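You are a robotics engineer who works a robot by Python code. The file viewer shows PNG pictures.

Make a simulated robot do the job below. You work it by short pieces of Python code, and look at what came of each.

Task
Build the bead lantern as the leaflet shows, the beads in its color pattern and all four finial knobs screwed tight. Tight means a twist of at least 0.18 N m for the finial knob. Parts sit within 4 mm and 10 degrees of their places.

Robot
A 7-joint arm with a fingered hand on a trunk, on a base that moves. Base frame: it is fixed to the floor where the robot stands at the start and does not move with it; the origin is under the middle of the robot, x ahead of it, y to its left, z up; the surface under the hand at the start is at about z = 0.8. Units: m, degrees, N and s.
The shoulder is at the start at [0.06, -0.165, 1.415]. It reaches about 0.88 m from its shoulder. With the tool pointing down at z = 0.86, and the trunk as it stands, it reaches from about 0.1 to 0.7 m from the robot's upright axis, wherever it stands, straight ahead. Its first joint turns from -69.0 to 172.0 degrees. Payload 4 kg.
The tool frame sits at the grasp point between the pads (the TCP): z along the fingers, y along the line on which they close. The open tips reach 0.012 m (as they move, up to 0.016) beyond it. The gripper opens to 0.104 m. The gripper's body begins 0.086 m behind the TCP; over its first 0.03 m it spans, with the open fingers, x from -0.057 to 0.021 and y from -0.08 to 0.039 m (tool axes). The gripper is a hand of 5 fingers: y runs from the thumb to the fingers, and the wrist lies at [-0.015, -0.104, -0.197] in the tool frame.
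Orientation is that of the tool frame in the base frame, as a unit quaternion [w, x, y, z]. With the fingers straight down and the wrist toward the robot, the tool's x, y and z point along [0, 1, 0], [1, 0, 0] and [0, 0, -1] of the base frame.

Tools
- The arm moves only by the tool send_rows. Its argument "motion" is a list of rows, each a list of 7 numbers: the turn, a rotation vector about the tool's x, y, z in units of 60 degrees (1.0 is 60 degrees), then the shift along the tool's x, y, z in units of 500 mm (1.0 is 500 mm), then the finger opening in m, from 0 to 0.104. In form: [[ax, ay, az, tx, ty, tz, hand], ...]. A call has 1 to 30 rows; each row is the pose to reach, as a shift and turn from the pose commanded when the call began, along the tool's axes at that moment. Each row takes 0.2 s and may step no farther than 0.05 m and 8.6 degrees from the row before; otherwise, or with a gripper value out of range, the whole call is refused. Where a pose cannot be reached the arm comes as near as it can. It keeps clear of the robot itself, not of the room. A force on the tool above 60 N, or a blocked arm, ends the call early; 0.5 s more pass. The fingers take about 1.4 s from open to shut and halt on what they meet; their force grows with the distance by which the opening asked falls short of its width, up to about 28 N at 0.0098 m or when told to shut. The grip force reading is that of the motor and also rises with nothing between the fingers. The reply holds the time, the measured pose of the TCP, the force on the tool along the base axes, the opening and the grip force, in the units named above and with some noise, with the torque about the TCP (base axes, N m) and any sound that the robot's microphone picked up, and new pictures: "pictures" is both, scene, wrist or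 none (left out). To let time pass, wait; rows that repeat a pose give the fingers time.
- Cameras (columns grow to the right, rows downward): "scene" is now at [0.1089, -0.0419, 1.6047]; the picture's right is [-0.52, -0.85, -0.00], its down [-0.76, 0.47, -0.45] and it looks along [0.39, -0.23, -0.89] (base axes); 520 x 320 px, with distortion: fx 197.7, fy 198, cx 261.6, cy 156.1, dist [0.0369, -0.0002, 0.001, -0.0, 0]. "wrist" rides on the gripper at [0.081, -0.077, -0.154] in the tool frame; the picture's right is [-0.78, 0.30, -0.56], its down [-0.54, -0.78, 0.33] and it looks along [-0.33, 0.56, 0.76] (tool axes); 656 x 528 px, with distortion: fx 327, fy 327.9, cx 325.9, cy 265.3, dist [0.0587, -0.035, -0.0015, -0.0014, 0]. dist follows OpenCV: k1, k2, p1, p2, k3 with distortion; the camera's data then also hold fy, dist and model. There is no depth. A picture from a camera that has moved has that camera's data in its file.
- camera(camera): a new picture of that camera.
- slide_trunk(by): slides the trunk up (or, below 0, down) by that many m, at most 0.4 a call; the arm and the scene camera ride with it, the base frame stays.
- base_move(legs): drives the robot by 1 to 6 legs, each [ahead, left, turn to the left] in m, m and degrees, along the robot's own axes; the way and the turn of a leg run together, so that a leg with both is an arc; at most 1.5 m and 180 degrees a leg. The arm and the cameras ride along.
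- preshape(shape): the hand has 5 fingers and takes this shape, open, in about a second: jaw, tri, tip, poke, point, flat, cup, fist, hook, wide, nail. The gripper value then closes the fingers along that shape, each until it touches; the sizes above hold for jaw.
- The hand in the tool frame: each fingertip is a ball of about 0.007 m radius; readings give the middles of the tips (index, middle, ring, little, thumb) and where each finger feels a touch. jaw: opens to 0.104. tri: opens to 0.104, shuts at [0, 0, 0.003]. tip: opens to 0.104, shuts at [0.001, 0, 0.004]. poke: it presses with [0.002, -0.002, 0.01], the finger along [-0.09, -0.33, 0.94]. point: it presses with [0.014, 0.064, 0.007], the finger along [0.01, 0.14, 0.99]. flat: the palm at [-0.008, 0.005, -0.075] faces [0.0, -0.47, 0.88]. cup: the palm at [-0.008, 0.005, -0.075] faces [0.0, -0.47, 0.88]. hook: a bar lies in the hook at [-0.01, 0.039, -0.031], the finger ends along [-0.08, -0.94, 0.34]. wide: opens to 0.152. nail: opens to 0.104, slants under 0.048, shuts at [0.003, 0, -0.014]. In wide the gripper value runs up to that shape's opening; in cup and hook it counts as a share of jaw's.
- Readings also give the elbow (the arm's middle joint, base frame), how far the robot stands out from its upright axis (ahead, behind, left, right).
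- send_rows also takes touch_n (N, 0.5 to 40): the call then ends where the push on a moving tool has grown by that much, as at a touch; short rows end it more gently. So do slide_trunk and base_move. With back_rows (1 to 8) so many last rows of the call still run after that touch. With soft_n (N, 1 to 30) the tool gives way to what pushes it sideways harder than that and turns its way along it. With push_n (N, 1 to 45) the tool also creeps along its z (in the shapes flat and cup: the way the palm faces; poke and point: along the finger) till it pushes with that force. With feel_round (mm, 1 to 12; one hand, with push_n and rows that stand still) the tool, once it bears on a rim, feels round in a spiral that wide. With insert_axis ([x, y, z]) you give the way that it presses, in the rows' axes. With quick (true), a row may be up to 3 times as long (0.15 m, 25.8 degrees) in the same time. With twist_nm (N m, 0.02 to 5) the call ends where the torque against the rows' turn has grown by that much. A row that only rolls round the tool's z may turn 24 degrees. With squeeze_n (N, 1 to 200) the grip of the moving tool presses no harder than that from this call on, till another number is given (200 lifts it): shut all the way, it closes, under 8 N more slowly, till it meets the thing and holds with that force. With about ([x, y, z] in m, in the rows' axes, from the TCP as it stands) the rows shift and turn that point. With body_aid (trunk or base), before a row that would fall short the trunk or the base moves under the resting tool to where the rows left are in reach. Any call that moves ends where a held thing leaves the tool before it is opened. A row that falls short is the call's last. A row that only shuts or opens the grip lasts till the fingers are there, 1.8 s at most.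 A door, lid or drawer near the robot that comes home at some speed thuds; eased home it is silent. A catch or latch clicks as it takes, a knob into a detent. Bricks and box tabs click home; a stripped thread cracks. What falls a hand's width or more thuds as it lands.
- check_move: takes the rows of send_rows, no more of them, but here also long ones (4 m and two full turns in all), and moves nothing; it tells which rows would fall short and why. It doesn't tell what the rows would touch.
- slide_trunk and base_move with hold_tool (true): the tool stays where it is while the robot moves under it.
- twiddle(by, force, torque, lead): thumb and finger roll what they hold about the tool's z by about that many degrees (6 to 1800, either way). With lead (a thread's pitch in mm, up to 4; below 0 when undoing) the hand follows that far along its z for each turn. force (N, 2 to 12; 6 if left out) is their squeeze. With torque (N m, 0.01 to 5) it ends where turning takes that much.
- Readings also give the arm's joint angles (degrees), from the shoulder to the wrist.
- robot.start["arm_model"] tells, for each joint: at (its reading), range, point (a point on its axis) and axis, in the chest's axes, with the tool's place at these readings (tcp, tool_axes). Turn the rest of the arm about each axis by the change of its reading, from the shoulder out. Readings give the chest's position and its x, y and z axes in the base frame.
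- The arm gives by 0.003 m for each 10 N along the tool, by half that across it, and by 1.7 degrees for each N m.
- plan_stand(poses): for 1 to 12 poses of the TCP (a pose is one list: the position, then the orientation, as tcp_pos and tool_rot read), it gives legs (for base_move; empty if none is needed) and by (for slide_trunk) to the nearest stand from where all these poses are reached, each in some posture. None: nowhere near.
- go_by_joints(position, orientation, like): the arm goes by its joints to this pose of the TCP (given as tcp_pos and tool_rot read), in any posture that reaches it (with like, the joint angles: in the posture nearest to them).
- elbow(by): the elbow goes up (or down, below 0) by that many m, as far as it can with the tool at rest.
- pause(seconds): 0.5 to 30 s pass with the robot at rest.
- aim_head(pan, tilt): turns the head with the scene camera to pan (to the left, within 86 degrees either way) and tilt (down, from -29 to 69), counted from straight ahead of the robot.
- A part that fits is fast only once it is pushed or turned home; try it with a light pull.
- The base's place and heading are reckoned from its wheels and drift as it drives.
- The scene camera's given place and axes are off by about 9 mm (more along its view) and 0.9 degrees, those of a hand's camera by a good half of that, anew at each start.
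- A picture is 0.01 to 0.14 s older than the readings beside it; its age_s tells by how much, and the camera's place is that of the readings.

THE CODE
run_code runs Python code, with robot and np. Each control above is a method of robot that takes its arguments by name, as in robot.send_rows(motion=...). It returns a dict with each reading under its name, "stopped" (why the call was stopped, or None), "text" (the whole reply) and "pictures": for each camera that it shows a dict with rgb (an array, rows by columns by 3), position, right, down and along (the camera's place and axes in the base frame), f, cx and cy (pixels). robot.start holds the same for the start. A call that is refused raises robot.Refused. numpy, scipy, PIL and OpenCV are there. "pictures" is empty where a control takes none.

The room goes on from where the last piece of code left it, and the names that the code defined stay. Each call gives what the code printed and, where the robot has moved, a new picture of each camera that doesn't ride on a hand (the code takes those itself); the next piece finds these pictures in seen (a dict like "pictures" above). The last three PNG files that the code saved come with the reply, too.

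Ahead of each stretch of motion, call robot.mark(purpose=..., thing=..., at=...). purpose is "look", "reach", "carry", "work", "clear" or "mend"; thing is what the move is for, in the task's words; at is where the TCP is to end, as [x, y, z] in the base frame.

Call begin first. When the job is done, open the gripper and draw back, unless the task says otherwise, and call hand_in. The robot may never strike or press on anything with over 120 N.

Request:
begin()

```text
The code runs in /workdir/runs/start0.
clock: 0.0
tcp_pos: [0.2876, -0.4836, 1.1339]
tool_rot: [-0.001, 0.708, 0.707, 0.0]
ft_force: [0.0, 0.2, -0.8]
moment: [0.0, -0.02, 0.01]
grip_width: 0.1036
gripper_force: 0.1
shape: jaw
fingertips: [[0.0061, 0.0584, 0.003], [-0.0113, 0.059, 0.0036], [-0.0284, 0.059, 0.0001], [-0.0429, 0.0572, -0.0195], [-0.0007, -0.0589, 0.0023]]
joint angles: [-26.7, 32.6, 61.3, 120.9, 64.2, -90.0, -21.0]
elbow: [-0.0545, -0.3632, 1.1612]
trunk travel left (down, up): [-0.91, 0.0]
robot x, y, heading: [-0.0008, -0.0015, -0.2]
stands out: [0.363, 0.24, 0.24, 0.547]
chest position: [0.0011, -0.0048, 1.4155]
chest axes: [[1.0, 0.0, -0.0001], [0.0, 1.0, 0.0037], [0.0001, -0.0037, 1.0]]
head pan, tilt: [-31.6, 63.0]
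at 0 s; pictures: scene
```

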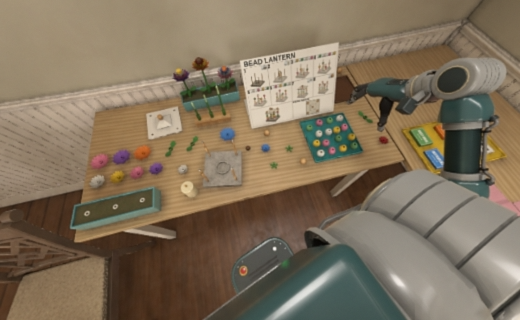

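```python
from PIL import Image
import cv2, json
print(robot.start.keys())
print(robot.start['text'])
print(robot.start['arm_model'])
p=robot.start['pictures']
for k,v in p.items():
    print(k,{a:b for a,b in v.items() if a!='rgb'})
im=p['scene']['rgb']
Image.fromarray(im).resize((1560,960),Image.LANCZOS).save('s0.png')
r=robot.camera(camera='wrist')
print({a:b for a,b in r['pictures']['wrist'].items() if a!='rgb'})
Image.fromarray(r['pictures']['wrist']['rgb']).save('w0.png')
```

```text
dict_keys(['stopped', 'text', 'clock', 'tcp_pos', 'tool_rot', 'ft_force', 'moment', 'grip_width', 'gripper_force', 'shape', 'fingertips', 'joint angles', 'elbow', 'trunk travel left (down, up)', 'robot x, y, heading', 'stands out', 'chest position', 'chest axes', 'head pan, tilt', 'pictures', 'arm_model'])
clock: 0.0
tcp_pos: [0.2876, -0.4836, 1.1339]
tool_rot: [-0.001, 0.708, 0.707, 0.0]
ft_force: [0.0, 0.2, -0.8]
moment: [0.0, -0.02, 0.01]
grip_width: 0.1036
gripper_force: 0.1
shape: jaw
fingertips: [[0.0061, 0.0584, 0.003], [-0.0113, 0.059, 0.0036], [-0.0284, 0.059, 0.0001], [-0.0429, 0.0572, -0.0195], [-0.0007, -0.0589, 0.0023]]
joint angles: [-26.7, 32.6, 61.3, 120.9, 64.2, -90.0, -21.0]
elbow: [-0.0545, -0.3632, 1.1612]
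trunk travel left (down, up): [-0.91, 0.0]
robot x, y, heading: [-0.0008, -0.0015, -0.2]
stands out: [0.363, 0.24, 0.24, 0.547]
chest position: [0.0011, -0.0048, 1.4155]
chest axes: [[1.0, 0.0, -0.0001], [0.0, 1.0, 0.0037], [0.0001, -0.0037, 1.0]]
head pan, tilt: [-31.6, 63.0]
{'at': [-26.72, 32.63, 61.28, 120.87, 64.2, -90.01, -21.02], 'range': [[-66.0, 170.0], [-23.0, 147.0], [-147.0, 147.0], [2.0, 144.0], [-164.0, 164.0], [-115.0, 115.0], [-172.0, 172.0]], 'point': [[0.0598, -0.0898, 0.0002], [0.0598, -0.1598, 0.0005], [0.0212, -0.2151, -0.076], [-0.056, -0.3588, -0.2504], [0.0203, -0.4121, -0.2033], [0.1825, -0.4893, -0.0805], [0.2156, -0.4896, -0.1244]], 'axis': [[0.0, -1.0, 0.0037], [-0.8932, 0.0017, 0.4496], [-0.3786, -0.542, -0.7503], [-0.6669, -0.4024, 0.6272], [0.7452, -0.3551, 0.5645], [-0.2863, -0.9348, -0.2102], [0.6021, -0.0049, -0.7984]], 'slides': [False, False, False, False, False, False, False], 'tcp': [0.287, -0.4756, -0.2778], 'tool_axes': [[-0.0001, 1.0, -0.0062], [1.0, 0.0001, 0.0004], [0.0004, -0.0062, -1.0]]}
scene {'position': array([ 0.1089, -0.0419,  1.6047]), 'right': array([-0.5233, -0.8522, -0.0031]), 'down': array([-0.7595,  0.468 , -0.4519]), 'along': array([ 0.3865, -0.2341, -0.8921]), 'f': 197.7, 'cx': 261.6, 'cy': 156.1, 'fy': 198.0, 'dist': array([ 0.0369, -0.0002,  0.001 , -0.    ,  0.    ]), 'model': 'radial', 'age_s': 0.05}
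wrist {'position': array([ 0.2106, -0.4027,  1.2874]), 'right': array([ 0.2956, -0.7772,  0.5553]), 'down': array([-0.7778, -0.5334, -0.3324]), 'along': array([ 0.5546, -0.3337, -0.7622]), 'f': 327.0, 'cx': 325.9, 'cy': 265.3, 'fy': 327.9, 'dist': array([ 0.0587, -0.035 , -0.0015, -0.0014,  0.    ]), 'model': 'radial', 'age_s': 0.03}
{'position': array([ 0.2106, -0.4027,  1.2874]), 'right': array([ 0.2956, -0.7772,  0.5553]), 'down': array([-0.7778, -0.5334, -0.3324]), 'along': array([ 0.5546, -0.3337, -0.7622]), 'f': 327.0, 'cx': 325.9, 'cy': 265.3, 'fy': 327.9, 'dist': array([ 0.0587, -0.035 , -0.0015, -0.0014,  0.    ]), 'model': 'radial', 'age_s': 0.03}
at 0 s; pictures: s0.png, w0.png
```

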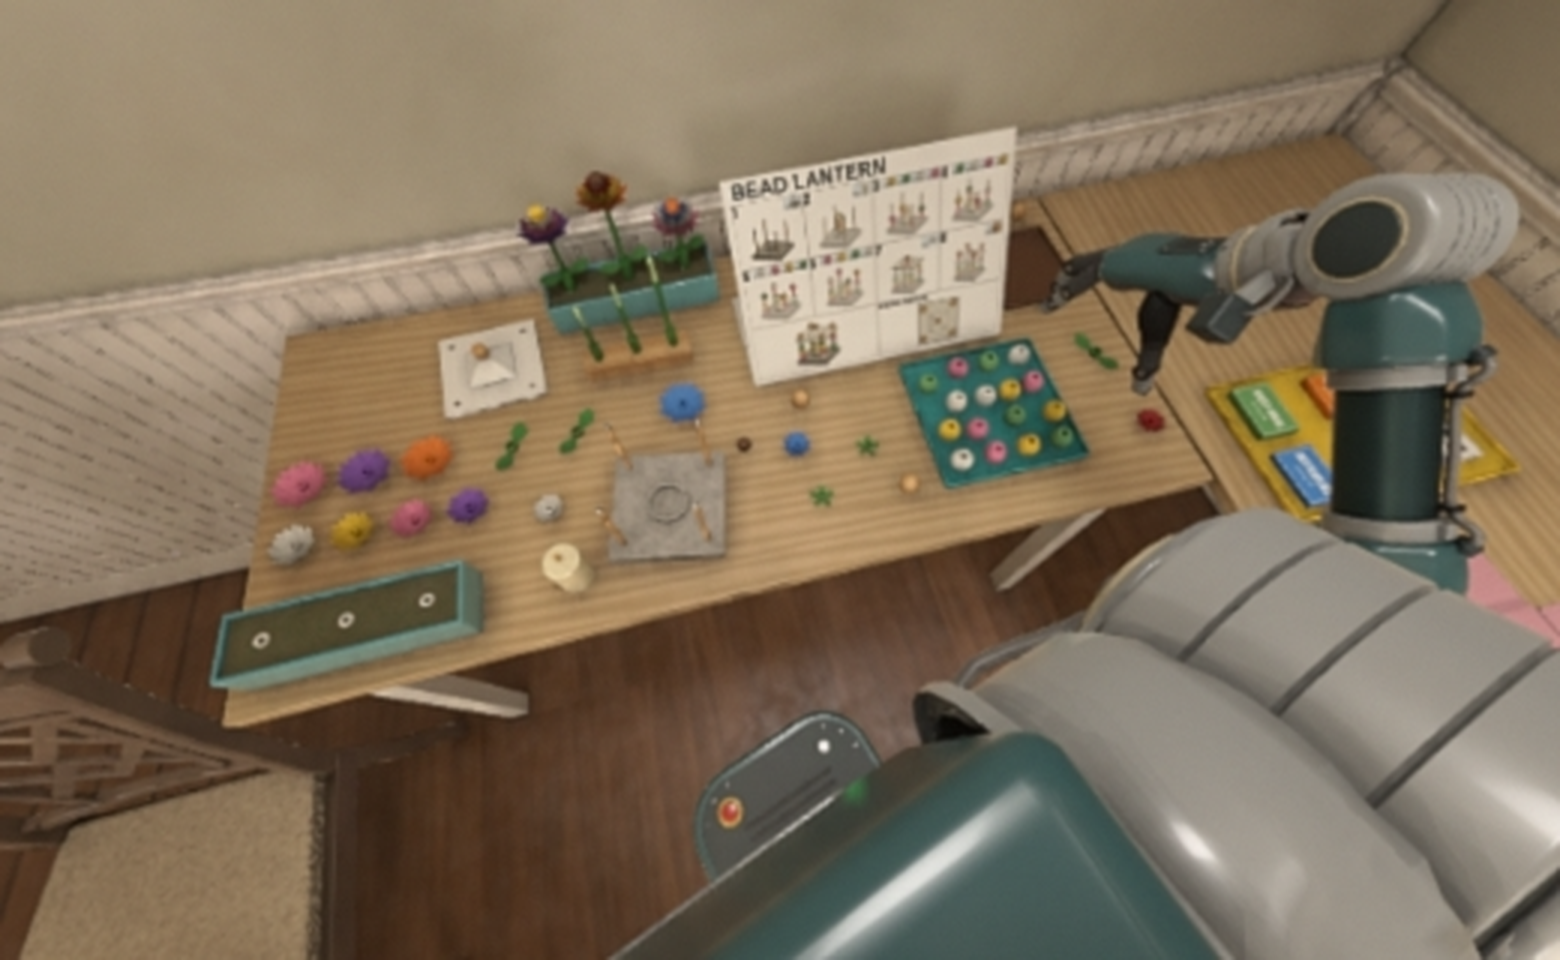

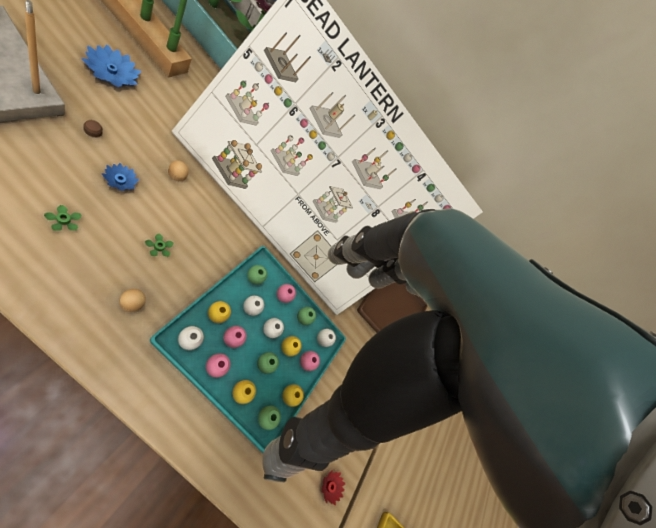

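```python
from scipy.spatial.transform import Rotation as R
def Kd(c):
    return np.array([[c['f'],0,c['cx']],[0,c['fy'],c['cy']],[0,0,1.]]), np.array(c['dist'],float)
def Rc(c):
    M=np.stack([c['right'],c['down'],c['along']],1)
    U,_,Vt=np.linalg.svd(M); return U@Vt
def ray(c,u,v):
    K,d=Kd(c)
    x=cv2.undistortPoints(np.array([[[u,v]]],float),K,d)[0,0]
    r=Rc(c)@np.array([x[0],x[1],1.]); return r/np.linalg.norm(r)
def onz(c,u,v,z):
    r=ray(c,u,v); return c['position']+r*(z-c['position'][2])/r[2]
def proj(c,P):
    P=np.atleast_2d(np.array(P,float)); K,d=Kd(c)
    Q=(P-c['position'])@Rc(c)
    return cv2.projectPoints(Q,np.zeros(3),np.zeros(3),K,d)[0][:,0]
def shot(cam,n=6):
    ims=[];
    for i in range(n):
        c=robot.camera(camera=cam)['pictures'][cam]; ims.append(c['rgb'].astype(float))
    c=dict(c); c['rgb']=np.clip(np.mean(ims,0),0,255).astype(np.uint8); return c
def crop(c,u0,v0,u1,v1,s,name,grid=0):
    im=Image.fromarray(c['rgb']).crop((u0,v0,u1,v1)).resize(((u1-u0)*s,(v1-v0)*s),Image.BICUBIC)
    if grid:
        from PIL import ImageDraw
        d=ImageDraw.Draw(im)
        for u in range((u0//grid+1)*grid,u1,grid):
            x=(u-u0+.5)*s; d.line([(x,0),(x,8)],fill=(255,0,0)); d.text((x+2,8),str(u),fill=(255,0,0))
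        for v in range((v0//grid+1)*grid,v1,grid):
            y=(v-v0+.5)*s; d.line([(0,y),(8,y)],fill=(255,0,0)); d.text((10,y-4),str(v),fill=(255,0,0))
    im.save(name)
def tri(obs):
    A=np.zeros((3,3));b=np.zeros(3)
    for c,u,v in obs:
        r=ray(c,u,v);M=np.eye(3)-np.outer(r,r);A+=M;b+=M@c['position']
    P=np.linalg.solve(A,b)
    return P,[np.round(proj(c,P)[0]-[u,v],1) for c,u,v in obs]
S0=shot('scene',8);W0=shot('wrist',8)
src=np.float32([[300,-30],[481,212],[337,313],[173,131]])
H=cv2.getPerspectiveTransform(src,np.float32([[0,0],[1500,0],[1500,1100],[0,1100]]))
Image.fromarray(cv2.warpPerspective(W0['rgb'],H,(1500,1100),flags=cv2.INTER_CUBIC)).save('leaf.png')
crop(S0,130,30,400,210,6,'s0c.png',20)
```

```text
at 0 s; pictures: leaf.png, s0c.png
```

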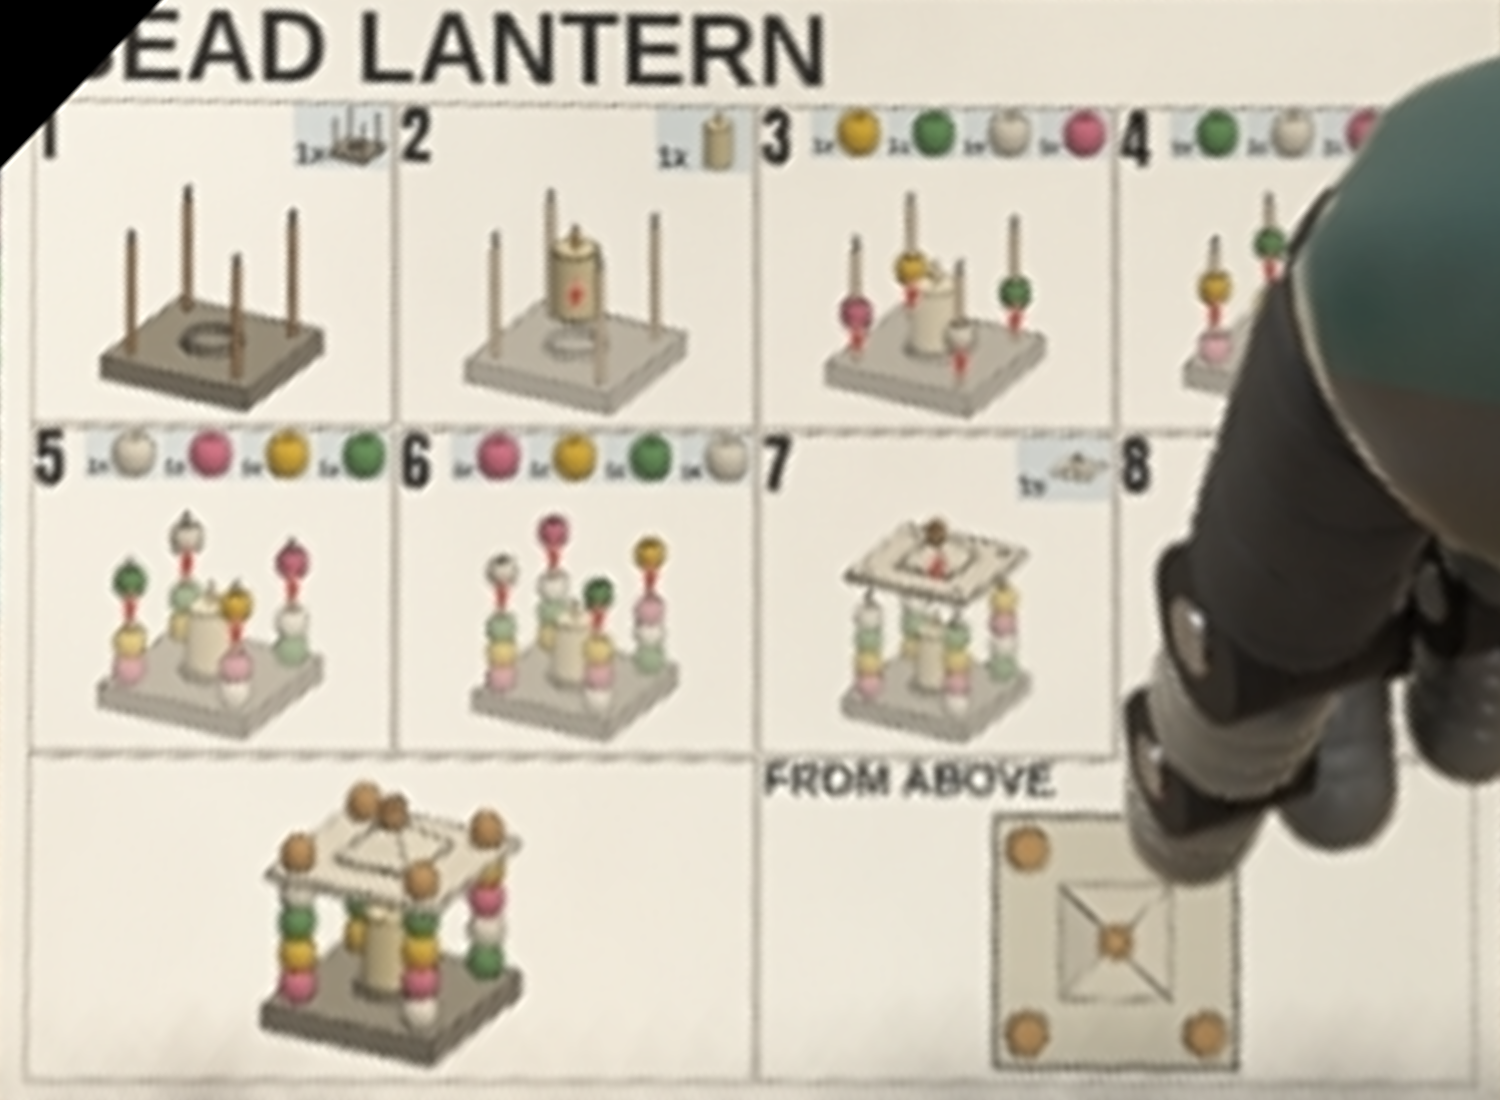

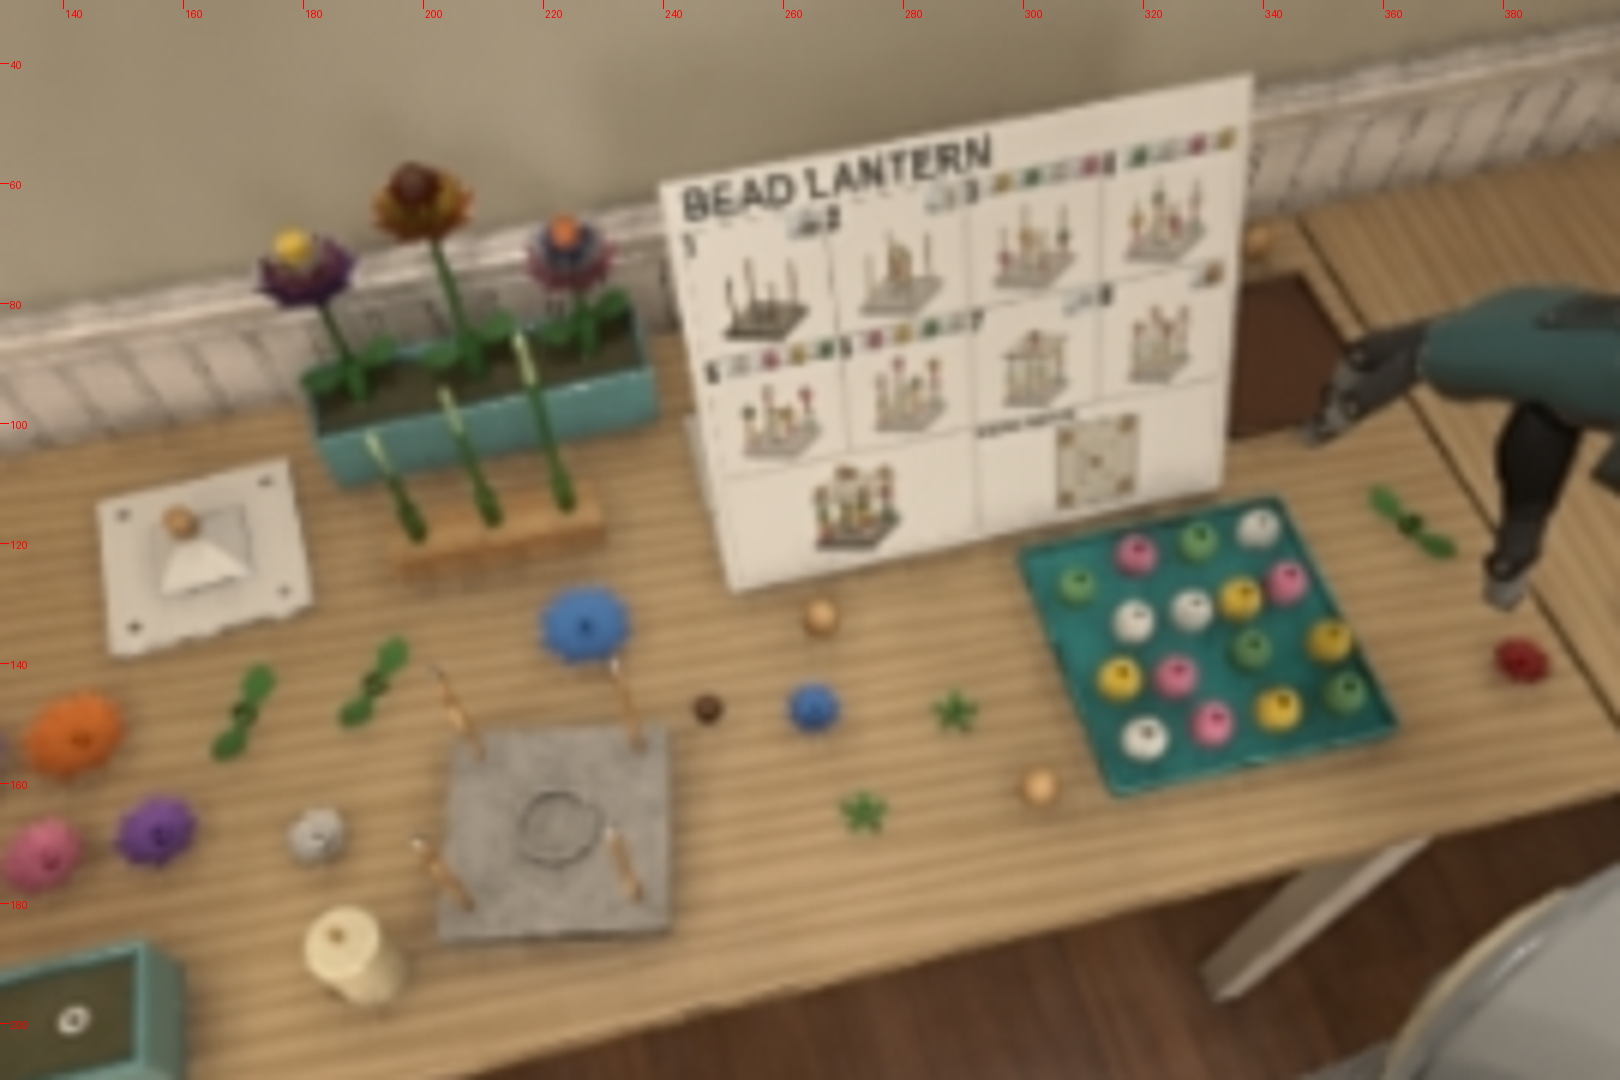

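```python
np.set_printoptions(precision=4,suppress=True,linewidth=150)
def s(x,y): return (130+x/6-.5,30+y/6-.5)
pairs={'knobA':(s(821,616),(178,170)),'knobB':(s(1039,787),(132,300)),'brown':(s(707,709),(93,128)),'blue':(s(814,707),(120,177)),'sep1':(s(955,712),(159,245)),'sep2':(s(863,811),(62,218)),
'white':(s(1144,738),(190,337)),'green':(s(1078,584),(257,274)),'green2':(s(1346,692),(269,418)),'white2':(s(1258,528),(326,338)),'red':(s(1522,661),(333,487)),'leafBL':(s(733,592),(173,131)),'leafBR':(s(1221,487),(337,313)),'leafTR':(s(1252,73),(481,212))}
for k,(a,b) in pairs.items():
    print(k,*tri([(S0,*a),(W0,*b)]))
for k,a in {'tabFL':(75,241),'tabFR':(403,160),'tabBL':(96,112),'tabBR':(346,66),'knobC':s(1258,240),'candle':s(372,975),'base':s(558,828),'roof':s(205,560),'b1':s(440,938),'b2':s(668,932),'b3':s(668,725),'b4':s(452,728)}.items():
    print(k,onz(S0,*a,0.8))
crop(S0,300,30,480,160,8,'a.png',20)
crop(W0,240,180,480,420,5,'b.png',20)
crop(S0,50,50,260,250,6,'c.png',20)
```

```text
knobA [ 0.5284 -0.3232  0.8431] [array([0.2, 0.8]), array([ 1.9, -1.6])]
knobB [ 0.3284 -0.3779  0.8464] [array([-0.1, -0.1]), array([-0.4,  0.5])]
brown [ 0.5125 -0.2123  0.8309] [array([0.1, 0.2]), array([ 0.7, -0.6])]
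blue [ 0.466  -0.2777  0.8415] [array([0.2, 0.4]), array([ 1.2, -1.1])]
sep1 [ 0.409  -0.3638  0.8424] [array([0.1, 0.2]), array([ 0.5, -0.5])]
sep2 [ 0.3803 -0.2648  0.8357] [array([0.1, 0.1]), array([ 0.4, -0.5])]
white [ 0.3147 -0.4542  0.8667] [array([-0.1, -0.1]), array([-0.3,  0.6])]
green [ 0.4354 -0.49    0.8725] [array([0.2, 0.8]), array([ 1.8, -2. ])]
green2 [ 0.2642 -0.5754  0.8972] [array([-0.5, -0.4]), array([-0.5,  2.5])]
white2 [ 0.3926 -0.6139  0.9003] [array([0.3, 1. ]), array([ 2. , -2.4])]
red [ 0.2233 -0.6947  0.8913] [array([-1.7, -0.4]), array([1.5, 6. ])]
leafBL [ 0.5913 -0.281   0.8314] [array([0.1, 0.6]), array([ 1.3, -1. ])]
leafBR [ 0.4425 -0.6258  0.8879] [array([0.1, 0.8]), array([ 1.9, -1.6])]
leafTR [ 0.6223 -0.7184  1.0698] [array([-2.1,  2.5]), array([7.9, 0.4])]
tabFL [0.5199 0.5074 0.8   ]
tabFR [ 0.113  -0.7763  0.8   ]
tabBL [1.1049 0.3241 0.8   ]
tabBR [ 0.7005 -0.9787  0.8   ]
knobC [ 0.6996 -0.9266  0.8   ]
candle [0.4682 0.0826 0.8   ]
base [ 0.5003 -0.0761  0.8   ]
roof [0.8688 0.0628 0.8   ]
b1 [0.4681 0.032  0.8   ]
b2 [ 0.3875 -0.1066  0.8   ]
b3 [ 0.5335 -0.1868  0.8   ]
b4 [ 0.6183 -0.0443  0.8   ]
at 0 s; pictures: a.png, b.png, c.png
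```

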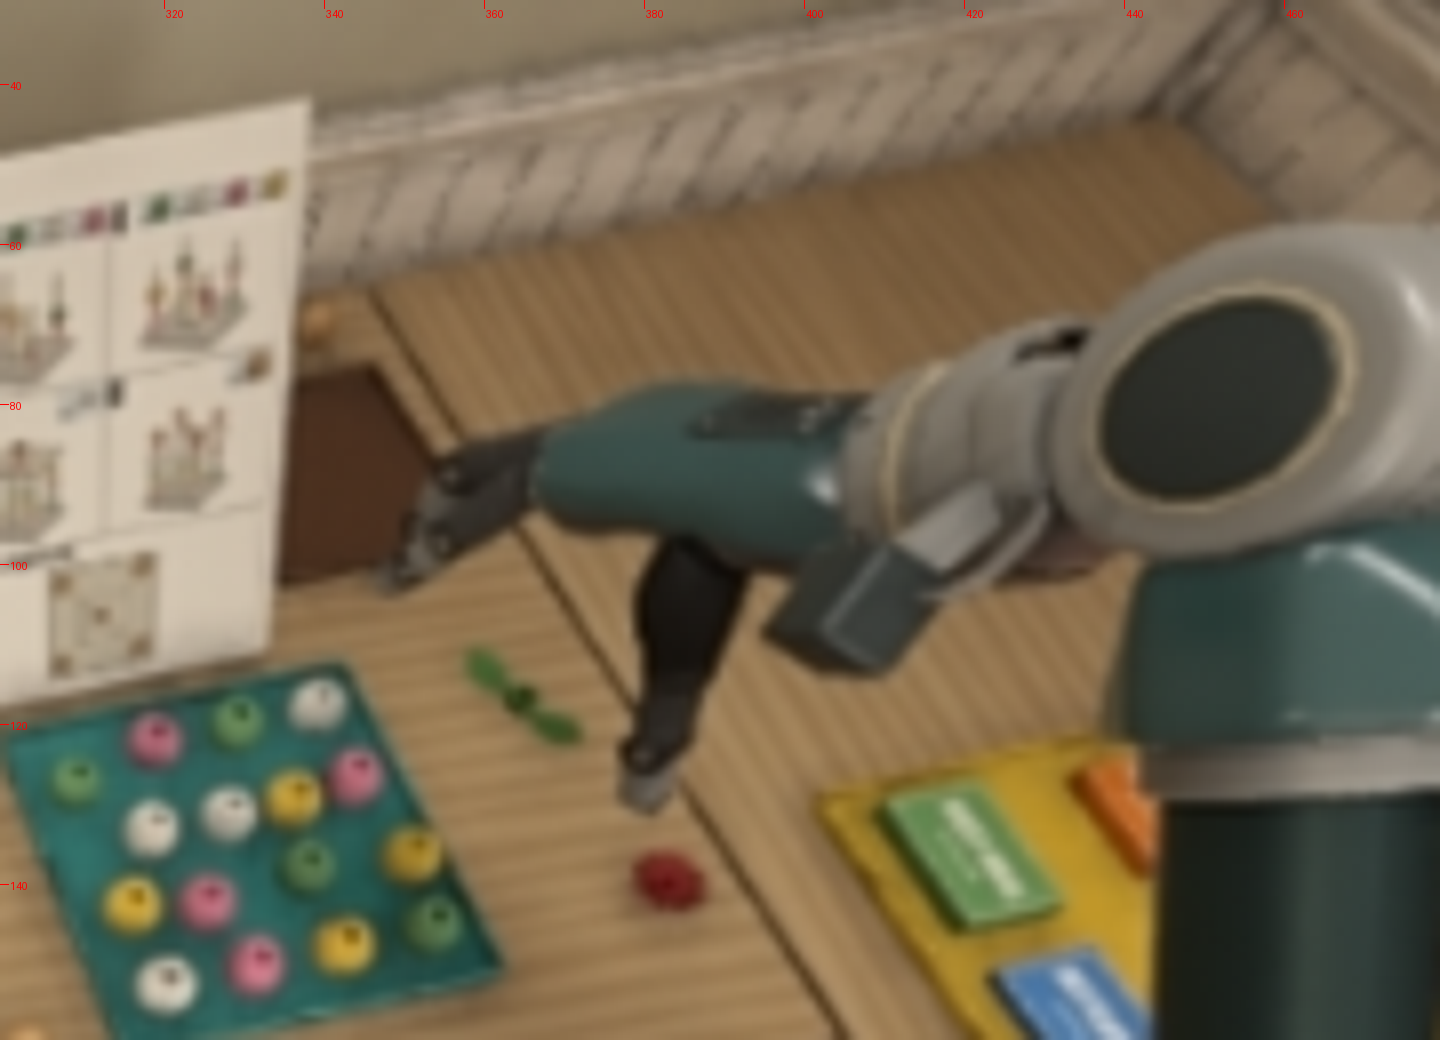

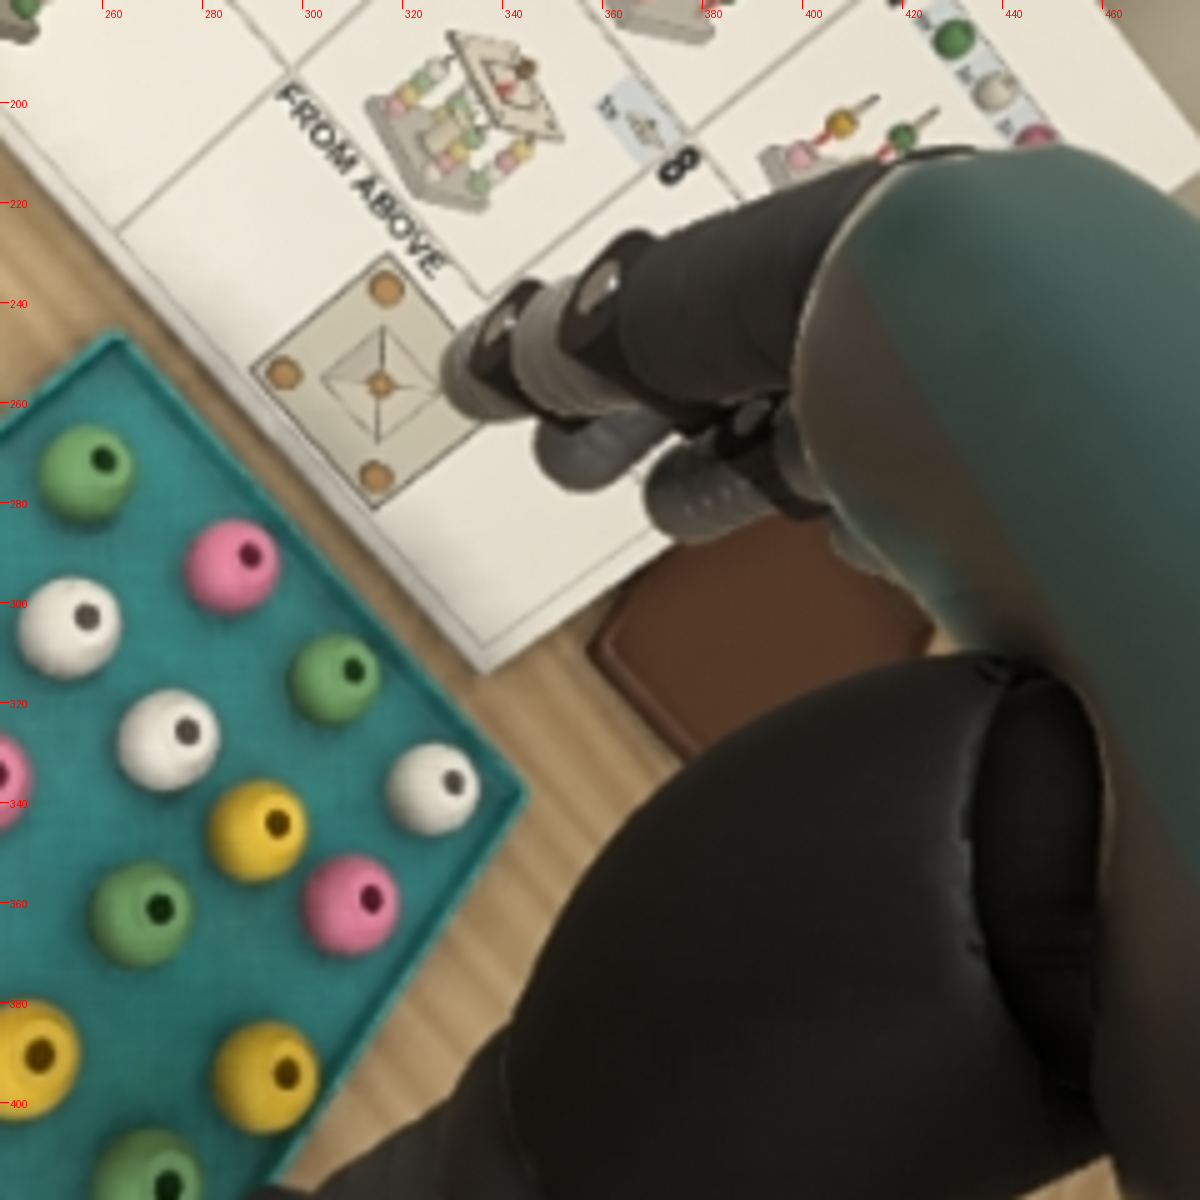

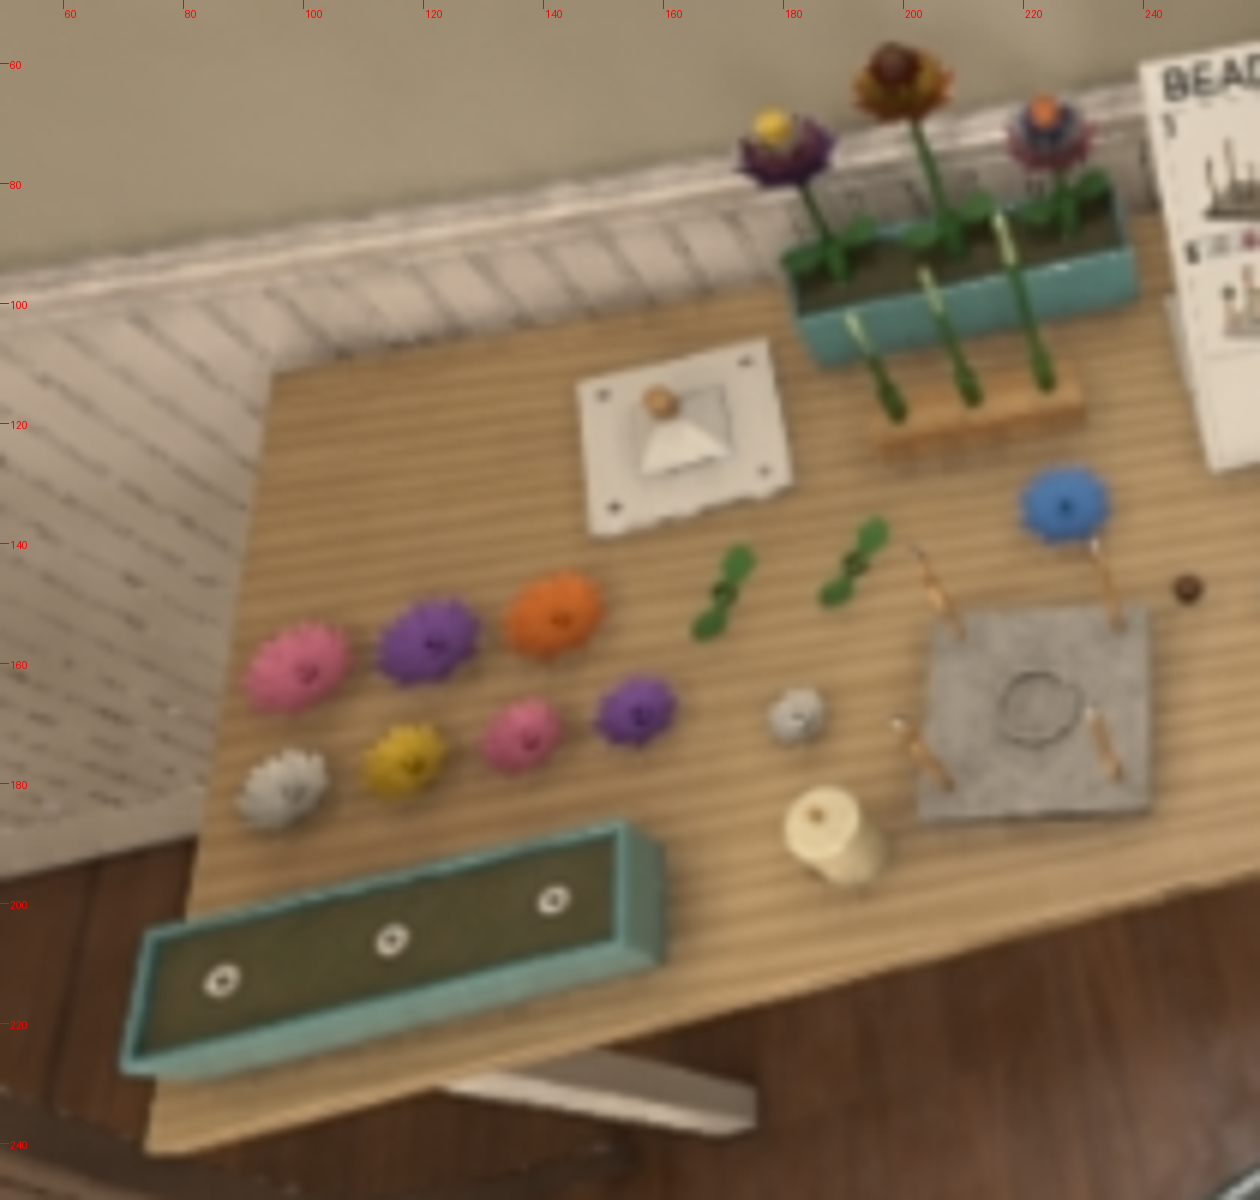

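```python
from scipy.optimize import least_squares
AM=robot.start['arm_model']
q0=np.array(AM['at']);QR=np.array(AM['range']);PT=np.array(AM['point']);AX=np.array(AM['axis']);AX/=np.linalg.norm(AX,axis=1)[:,None]
T0=np.array(AM['tcp']);A0=np.array(AM['tool_axes']).T
def fk(q):
    Rm=np.eye(3);t=np.zeros(3);pts=[]
    for i in range(7):
        pts.append(Rm@PT[i]+t)
        r=R.from_rotvec(AX[i]*np.radians(q[i]-q0[i])).as_matrix()
        t=t+Rm@(PT[i]-r@PT[i]);Rm=Rm@r
    return Rm@T0+t,Rm@A0,np.array(pts)
def Rdown(yaw):
    return R.from_euler('z',yaw,degrees=True).as_matrix()@np.array([[0,1,0],[1,0,0],[0,0,-1.]])
def quat(M):
    x,y,z,w=R.from_matrix(M).as_quat();return [w,x,y,z]
def mat(q): return R.from_quat([q[1],q[2],q[3],q[0]]).as_matrix()
def ik(p,M,stand,qs):
    Rz=R.from_euler('z',stand[2],degrees=True).as_matrix()
    pc=Rz.T@(np.array(p)-[stand[0],stand[1],stand[3]]);Mc=Rz.T@M
    def f(q):
        a,b,_=fk(q);return np.r_[(a-pc)*1000,R.from_matrix(b@Mc.T).as_rotvec()*300,(q-qs)*0.003]
    s=least_squares(f,np.clip(qs,QR[:,0]+1,QR[:,1]-1),bounds=(QR[:,0],QR[:,1]))
    pts=fk(s.x)[2]@Rz.T+[stand[0],stand[1],stand[3]]
    return s.x,np.linalg.norm(s.fun[:6]),pts
tg={'candle':([0.468,0.083,0.87],-15),'candle_hi':([0.468,0.083,1.03],-15),'post1':([0.59,-0.05,0.9],-18),'post2':([0.41,-0.1,0.99],-18),'post3':([0.47,0.01,0.99],-18),'b1':([0.33,-0.48,0.82],-18),'b2':([0.44,-0.68,0.82],-18),'b3':([0.28,-0.63,0.82],-18),'b4':([0.47,-0.53,0.82],-18)}
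for h in (1.4155,1.3155,1.2655):
    print(h)
    for k,(p,y) in tg.items():
        q,e,pts=ik(p,Rdown(y),(0,0,0,h),q0);print(' ',k,np.round(q),round(e,1),pts[3])
```

```text
1.4155
  candle [ -2. -22. -20.  81. -46. -59.  44.] 0.0 [ 0.0699 -0.0291  1.1017]
  candle_hi [  4. -20. -30. 104. -40. -87.  35.] 0.0 [ 0.0988 -0.035   1.1016]
  post1 [ 16. -16.  -1.  75. -31. -58.  28.] 0.0 [ 0.1675 -0.0663  1.1068]
  post2 [-14. -15.  -7. 124. -26. -75.  15.] 0.0 [-0.     -0.0727  1.0923]
  post3 [ -1. -17. -20. 107. -37. -79.  31.] 0.0 [ 0.0706 -0.0529  1.0929]
  b1 [-13.  12.  41.  81.  38. -47. -34.] 0.0 [ 0.0009 -0.2462  1.0919]
  b2 [ 31.  43.  38.   7.  53. -34. -72.] 33.4 [ 0.1956 -0.402   1.2188]
  b3 [ -7.  30.  50.  51.  59. -49. -60.] 0.0 [ 0.039  -0.3456  1.1314]
  b4 [ 12.  24.  33.  51.  34. -42. -35.] 0.0 [ 0.1415 -0.3077  1.1203]
1.3155
  candle [ -0. -21. -27.  97. -41. -76.  38.] 0.0 [ 0.0771 -0.0327  1.0005]
  candle_hi [  16.  -20.  -34.  111.  -37. -106.   33.] 0.0 [ 0.1603 -0.0344  1.0158]
  post1 [ 18. -14.  -8.  90. -27. -76.  25.] 0.0 [ 0.1815 -0.0783  1.0086]
  post2 [  -2.   -6.  -15.  135.  -25. -100.   19.] 0.0 [ 0.0661 -0.1192  0.978 ]
  post3 [  9. -15. -26. 117. -34. -99.  29.] 0.0 [ 0.1263 -0.065   0.9958]
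  b1 [-17.  15.  43. 100.  36. -61. -22.] 0.0 [-0.0233 -0.261   1.0016]
  b2 [ 23.  44.  35.  31.  46. -51. -51.] 0.0 [ 0.167  -0.4037  1.1039]
  b3 [-16.  31.  53.  73.  55. -59. -42.] 0.0 [-0.0065 -0.3495  1.0411]
  b4 [  6.  26.  32.  73.  31. -58. -21.] 0.0 [ 0.1093 -0.32    1.0196]
1.2655
  candle [  3. -20. -30. 103. -40. -85.  36.] 0.0 [ 0.0944 -0.0348  0.9511]
  candle_hi [  23.  -20.  -35.  113.  -35. -115.   32.] 0.0 [ 0.2    -0.0326  0.9829]
  post1 [ 21. -12. -10.  95. -25. -85.  25.] 0.0 [ 0.1993 -0.0856  0.9643]
  post2 [  35.   39.  -50.  139.   19. -115.   77.] 0.0 [ 0.2286 -0.3605  1.0488]
  post3 [  16.  -14.  -28.  119.  -33. -109.   28.] 0.0 [ 0.1667 -0.0689  0.9557]
  b1 [-19.  18.  44. 107.  37. -68. -17.] 0.0 [-0.029  -0.2767  0.9588]
  b2 [ 17.  45.  34.  45.  46. -58. -40.] 0.0 [ 0.143  -0.4078  1.048 ]
  b3 [-19.  33.  55.  81.  55. -65. -36.] 0.0 [-0.0186 -0.3578  1.0003]
  b4 [  5.  29.  32.  81.  32. -65. -16.] 0.0 [ 0.1024 -0.3341  0.9766]
at 0 s; pictures: none, as the robot has not moved
```

```python
from scipy.spatial.transform import Slerp
from scipy.interpolate import PchipInterpolator
ST={'r':robot.start}
LOG=[]
def upd(r,show=True):
    ST['r']=r;LOG.append({k:v for k,v in r.items() if k!='pictures'})
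    if show: print('t',r['clock'],'p',r['tcp_pos'],'F',r['ft_force'],'M',r['moment'],'w',r['grip_width'],'gf',r['gripper_force'],'stop',r['stopped'],'q',r['joint angles'])
    return r
def cur():
    r=ST['r'];return np.array(r['tcp_pos']),mat(r['tool_rot'])
def torow(p,M,g,p0,M0):
    return list(np.degrees(R.from_matrix(M0.T@M).as_rotvec())/60)+list(M0.T@(np.array(p)-p0)/0.5)+[float(g)]
def path(wps,g0,step=0.04,astep=7.0,rnd=0.03,ease=True):
    # wps: list of (pos, M, grip); corners are rounded, speed eased at both ends
    p0,M0=cur()
    P=[p0]+[np.array(w[0],float) for w in wps];Ms=[M0]+[w[1] for w in wps];G=[g0]+[w[2] for w in wps]
    seg=[max(np.linalg.norm(P[i+1]-P[i]),np.degrees(R.from_matrix(Ms[i].T@Ms[i+1]).magnitude())/astep*step,1e-5) for i in range(len(wps))]
    s=np.r_[0,np.cumsum(seg)];L=s[-1]
    sl=Slerp(s,R.from_matrix(np.array(Ms)));P=np.array(P)
    def lin(t): return np.array([np.interp(t,s,P[:,k]) for k in range(3)])
    def pos(t):
        w=min(rnd,t,L-t)
        return np.mean([lin(x) for x in np.linspace(t-w,t+w,15)],0)
    n=max(1,int(np.ceil(L/step-1e-6)))
    if ease and n>=2:
        wts=np.ones(n+1);wts[0]=0.55;wts[-1]=0.45
    else: wts=np.ones(n)
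    ts=np.minimum(np.cumsum(wts)/wts.sum()*L,L)
    return [torow(pos(t),sl(t).as_matrix(),np.interp(t,s,G),p0,M0) for t in ts]
GR={'g':0.104}
def go(wps,step=0.04,astep=7.0,rnd=0.03,show=True,ease=True,extra=0,**kw):
    rows=path(wps,GR['g'],step,astep,rnd,ease);rows+= [rows[-1]]*extra
    r=robot.send_rows(motion=[[float(x) for x in row] for row in rows],**kw);GR['g']=wps[-1][2]
    return upd(r,show)
def chk(wps,**kw):
    rows=path(wps,GR['g'],**kw);r=robot.check_move(motion=[[float(x) for x in row] for row in rows]);print(len(rows),r['text'])
for k,uv in {'w':(190,337),'g':(257,274),'g2':(269,418),'w2':(326,338),'kA':(178,170),'kB':(132,300)}.items(): print(k,onz(W0,*uv,0.816), onz(W0,*uv,0.83))
chk([([0.40,-0.22,1.08],Rdown(5),0.1),([0.46,0.07,1.0],Rdown(30),0.08),([0.46,0.07,0.87],Rdown(30),0.08)])
chk([([0.40,-0.22,1.08],Rdown(0),0.1),([0.46,0.07,1.0],Rdown(-15),0.08),([0.46,0.07,0.87],Rdown(-15),0.08)])
```

```text
w [ 0.3281 -0.4604  0.816 ] [ 0.3246 -0.4587  0.83  ]
g [ 0.4612 -0.5007  0.816 ] [ 0.4538 -0.4978  0.83  ]
g2 [ 0.2784 -0.6107  0.816 ] [ 0.2764 -0.6045  0.83  ]
w2 [ 0.4264 -0.6577  0.816 ] [ 0.42   -0.6501  0.83  ]
kA [ 0.5433 -0.3179  0.816 ] [ 0.5334 -0.3204  0.83  ]
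kB [ 0.3373 -0.3761  0.816 ] [ 0.3336 -0.3769  0.83  ]
20 every row is in reach
fingertips at the last pose, as now bent (base frame): [[0.506, 0.105, 0.867], [0.516, 0.091, 0.866], [0.524, 0.076, 0.87], [0.53, 0.062, 0.889], [0.408, 0.041, 0.868]]
20 every row is in reach
fingertips at the last pose, as now bent (base frame): [[0.517, 0.062, 0.867], [0.513, 0.045, 0.866], [0.509, 0.029, 0.87], [0.503, 0.015, 0.889], [0.402, 0.086, 0.868]]
at 0 s; pictures: scene
```

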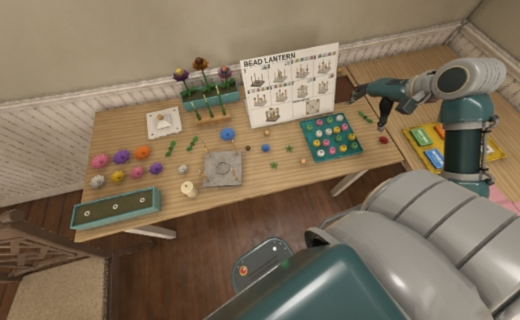

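```python
robot.mark(purpose='reach',thing='candle',at=[0.462,0.08,0.87])
upd(robot.slide_trunk(by=-0.09))
S1=shot('scene',6);W1=shot('wrist',4);W1['tool']=cur();W0['tool']=(np.array(robot.start['tcp_pos']),mat(robot.start['tool_rot']))
go([([0.385,-0.20,1.05],Rdown(5),0.09)])
S2=shot('scene',6);W2=shot('wrist',4);W2['tool']=cur()
print(ST['r']['text'])
crop(W1,0,0,656,528,2,'a.png',50);crop(W2,0,0,656,528,2,'b.png',50);crop(S2,0,0,520,320,3,'c.png',50)
```

```text
t 1.7 p [0.2875, -0.484, 1.0445] F [-0.2, 0.0, -0.7] M [0.01, 0.05, -0.01] w 0.1036 gf 0.0 stop None q [-26.7, 32.6, 61.2, 120.8, 64.2, -90.0, -21.1]
t 4.0 p [0.3858, -0.2, 1.0477] F [0.4, 0.1, 0.4] M [0.0, 0.0, 0.04] w 0.0891 gf 0.1 stop None q [-1.1, 30.5, 2.6, 143.8, 28.7, -100.3, 19.7]
clock: 4.0
tcp_pos: [0.3858, -0.2, 1.0477]
tool_rot: [-0.001, 0.675, 0.738, -0.001]
ft_force: [0.4, 0.1, 0.4]
moment: [0.0, 0.0, 0.04]
grip_width: 0.0891
gripper_force: 0.1
shape: jaw
fingertips: [[0.0055, 0.052, 0.0037], [-0.0108, 0.0521, 0.0031], [-0.0267, 0.0527, 0.0], [-0.0431, 0.0519, -0.0165], [0.0001, -0.0526, 0.0027]]
joint angles: [-1.1, 30.5, 2.6, 143.8, 28.7, -100.3, 19.7]
elbow: [0.0722, -0.3387, 1.0329]
joints allow a turn about the tool's z of: [0.0, -240.0]
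trunk travel left (down, up): [-0.82, 0.09]
robot x, y, heading: [-0.0008, -0.0015, -0.2]
stands out: [0.462, 0.24, 0.24, 0.414]
chest position: [0.0009, -0.0037, 1.3261]
chest axes: [[1.0, 0.0, -0.0009], [0.0001, 1.0, 0.0028], [0.0009, -0.0028, 1.0]]
head pan, tilt: [-31.6, 63.0]
at 4 s; pictures: scene, a.png, b.png, c.png
```

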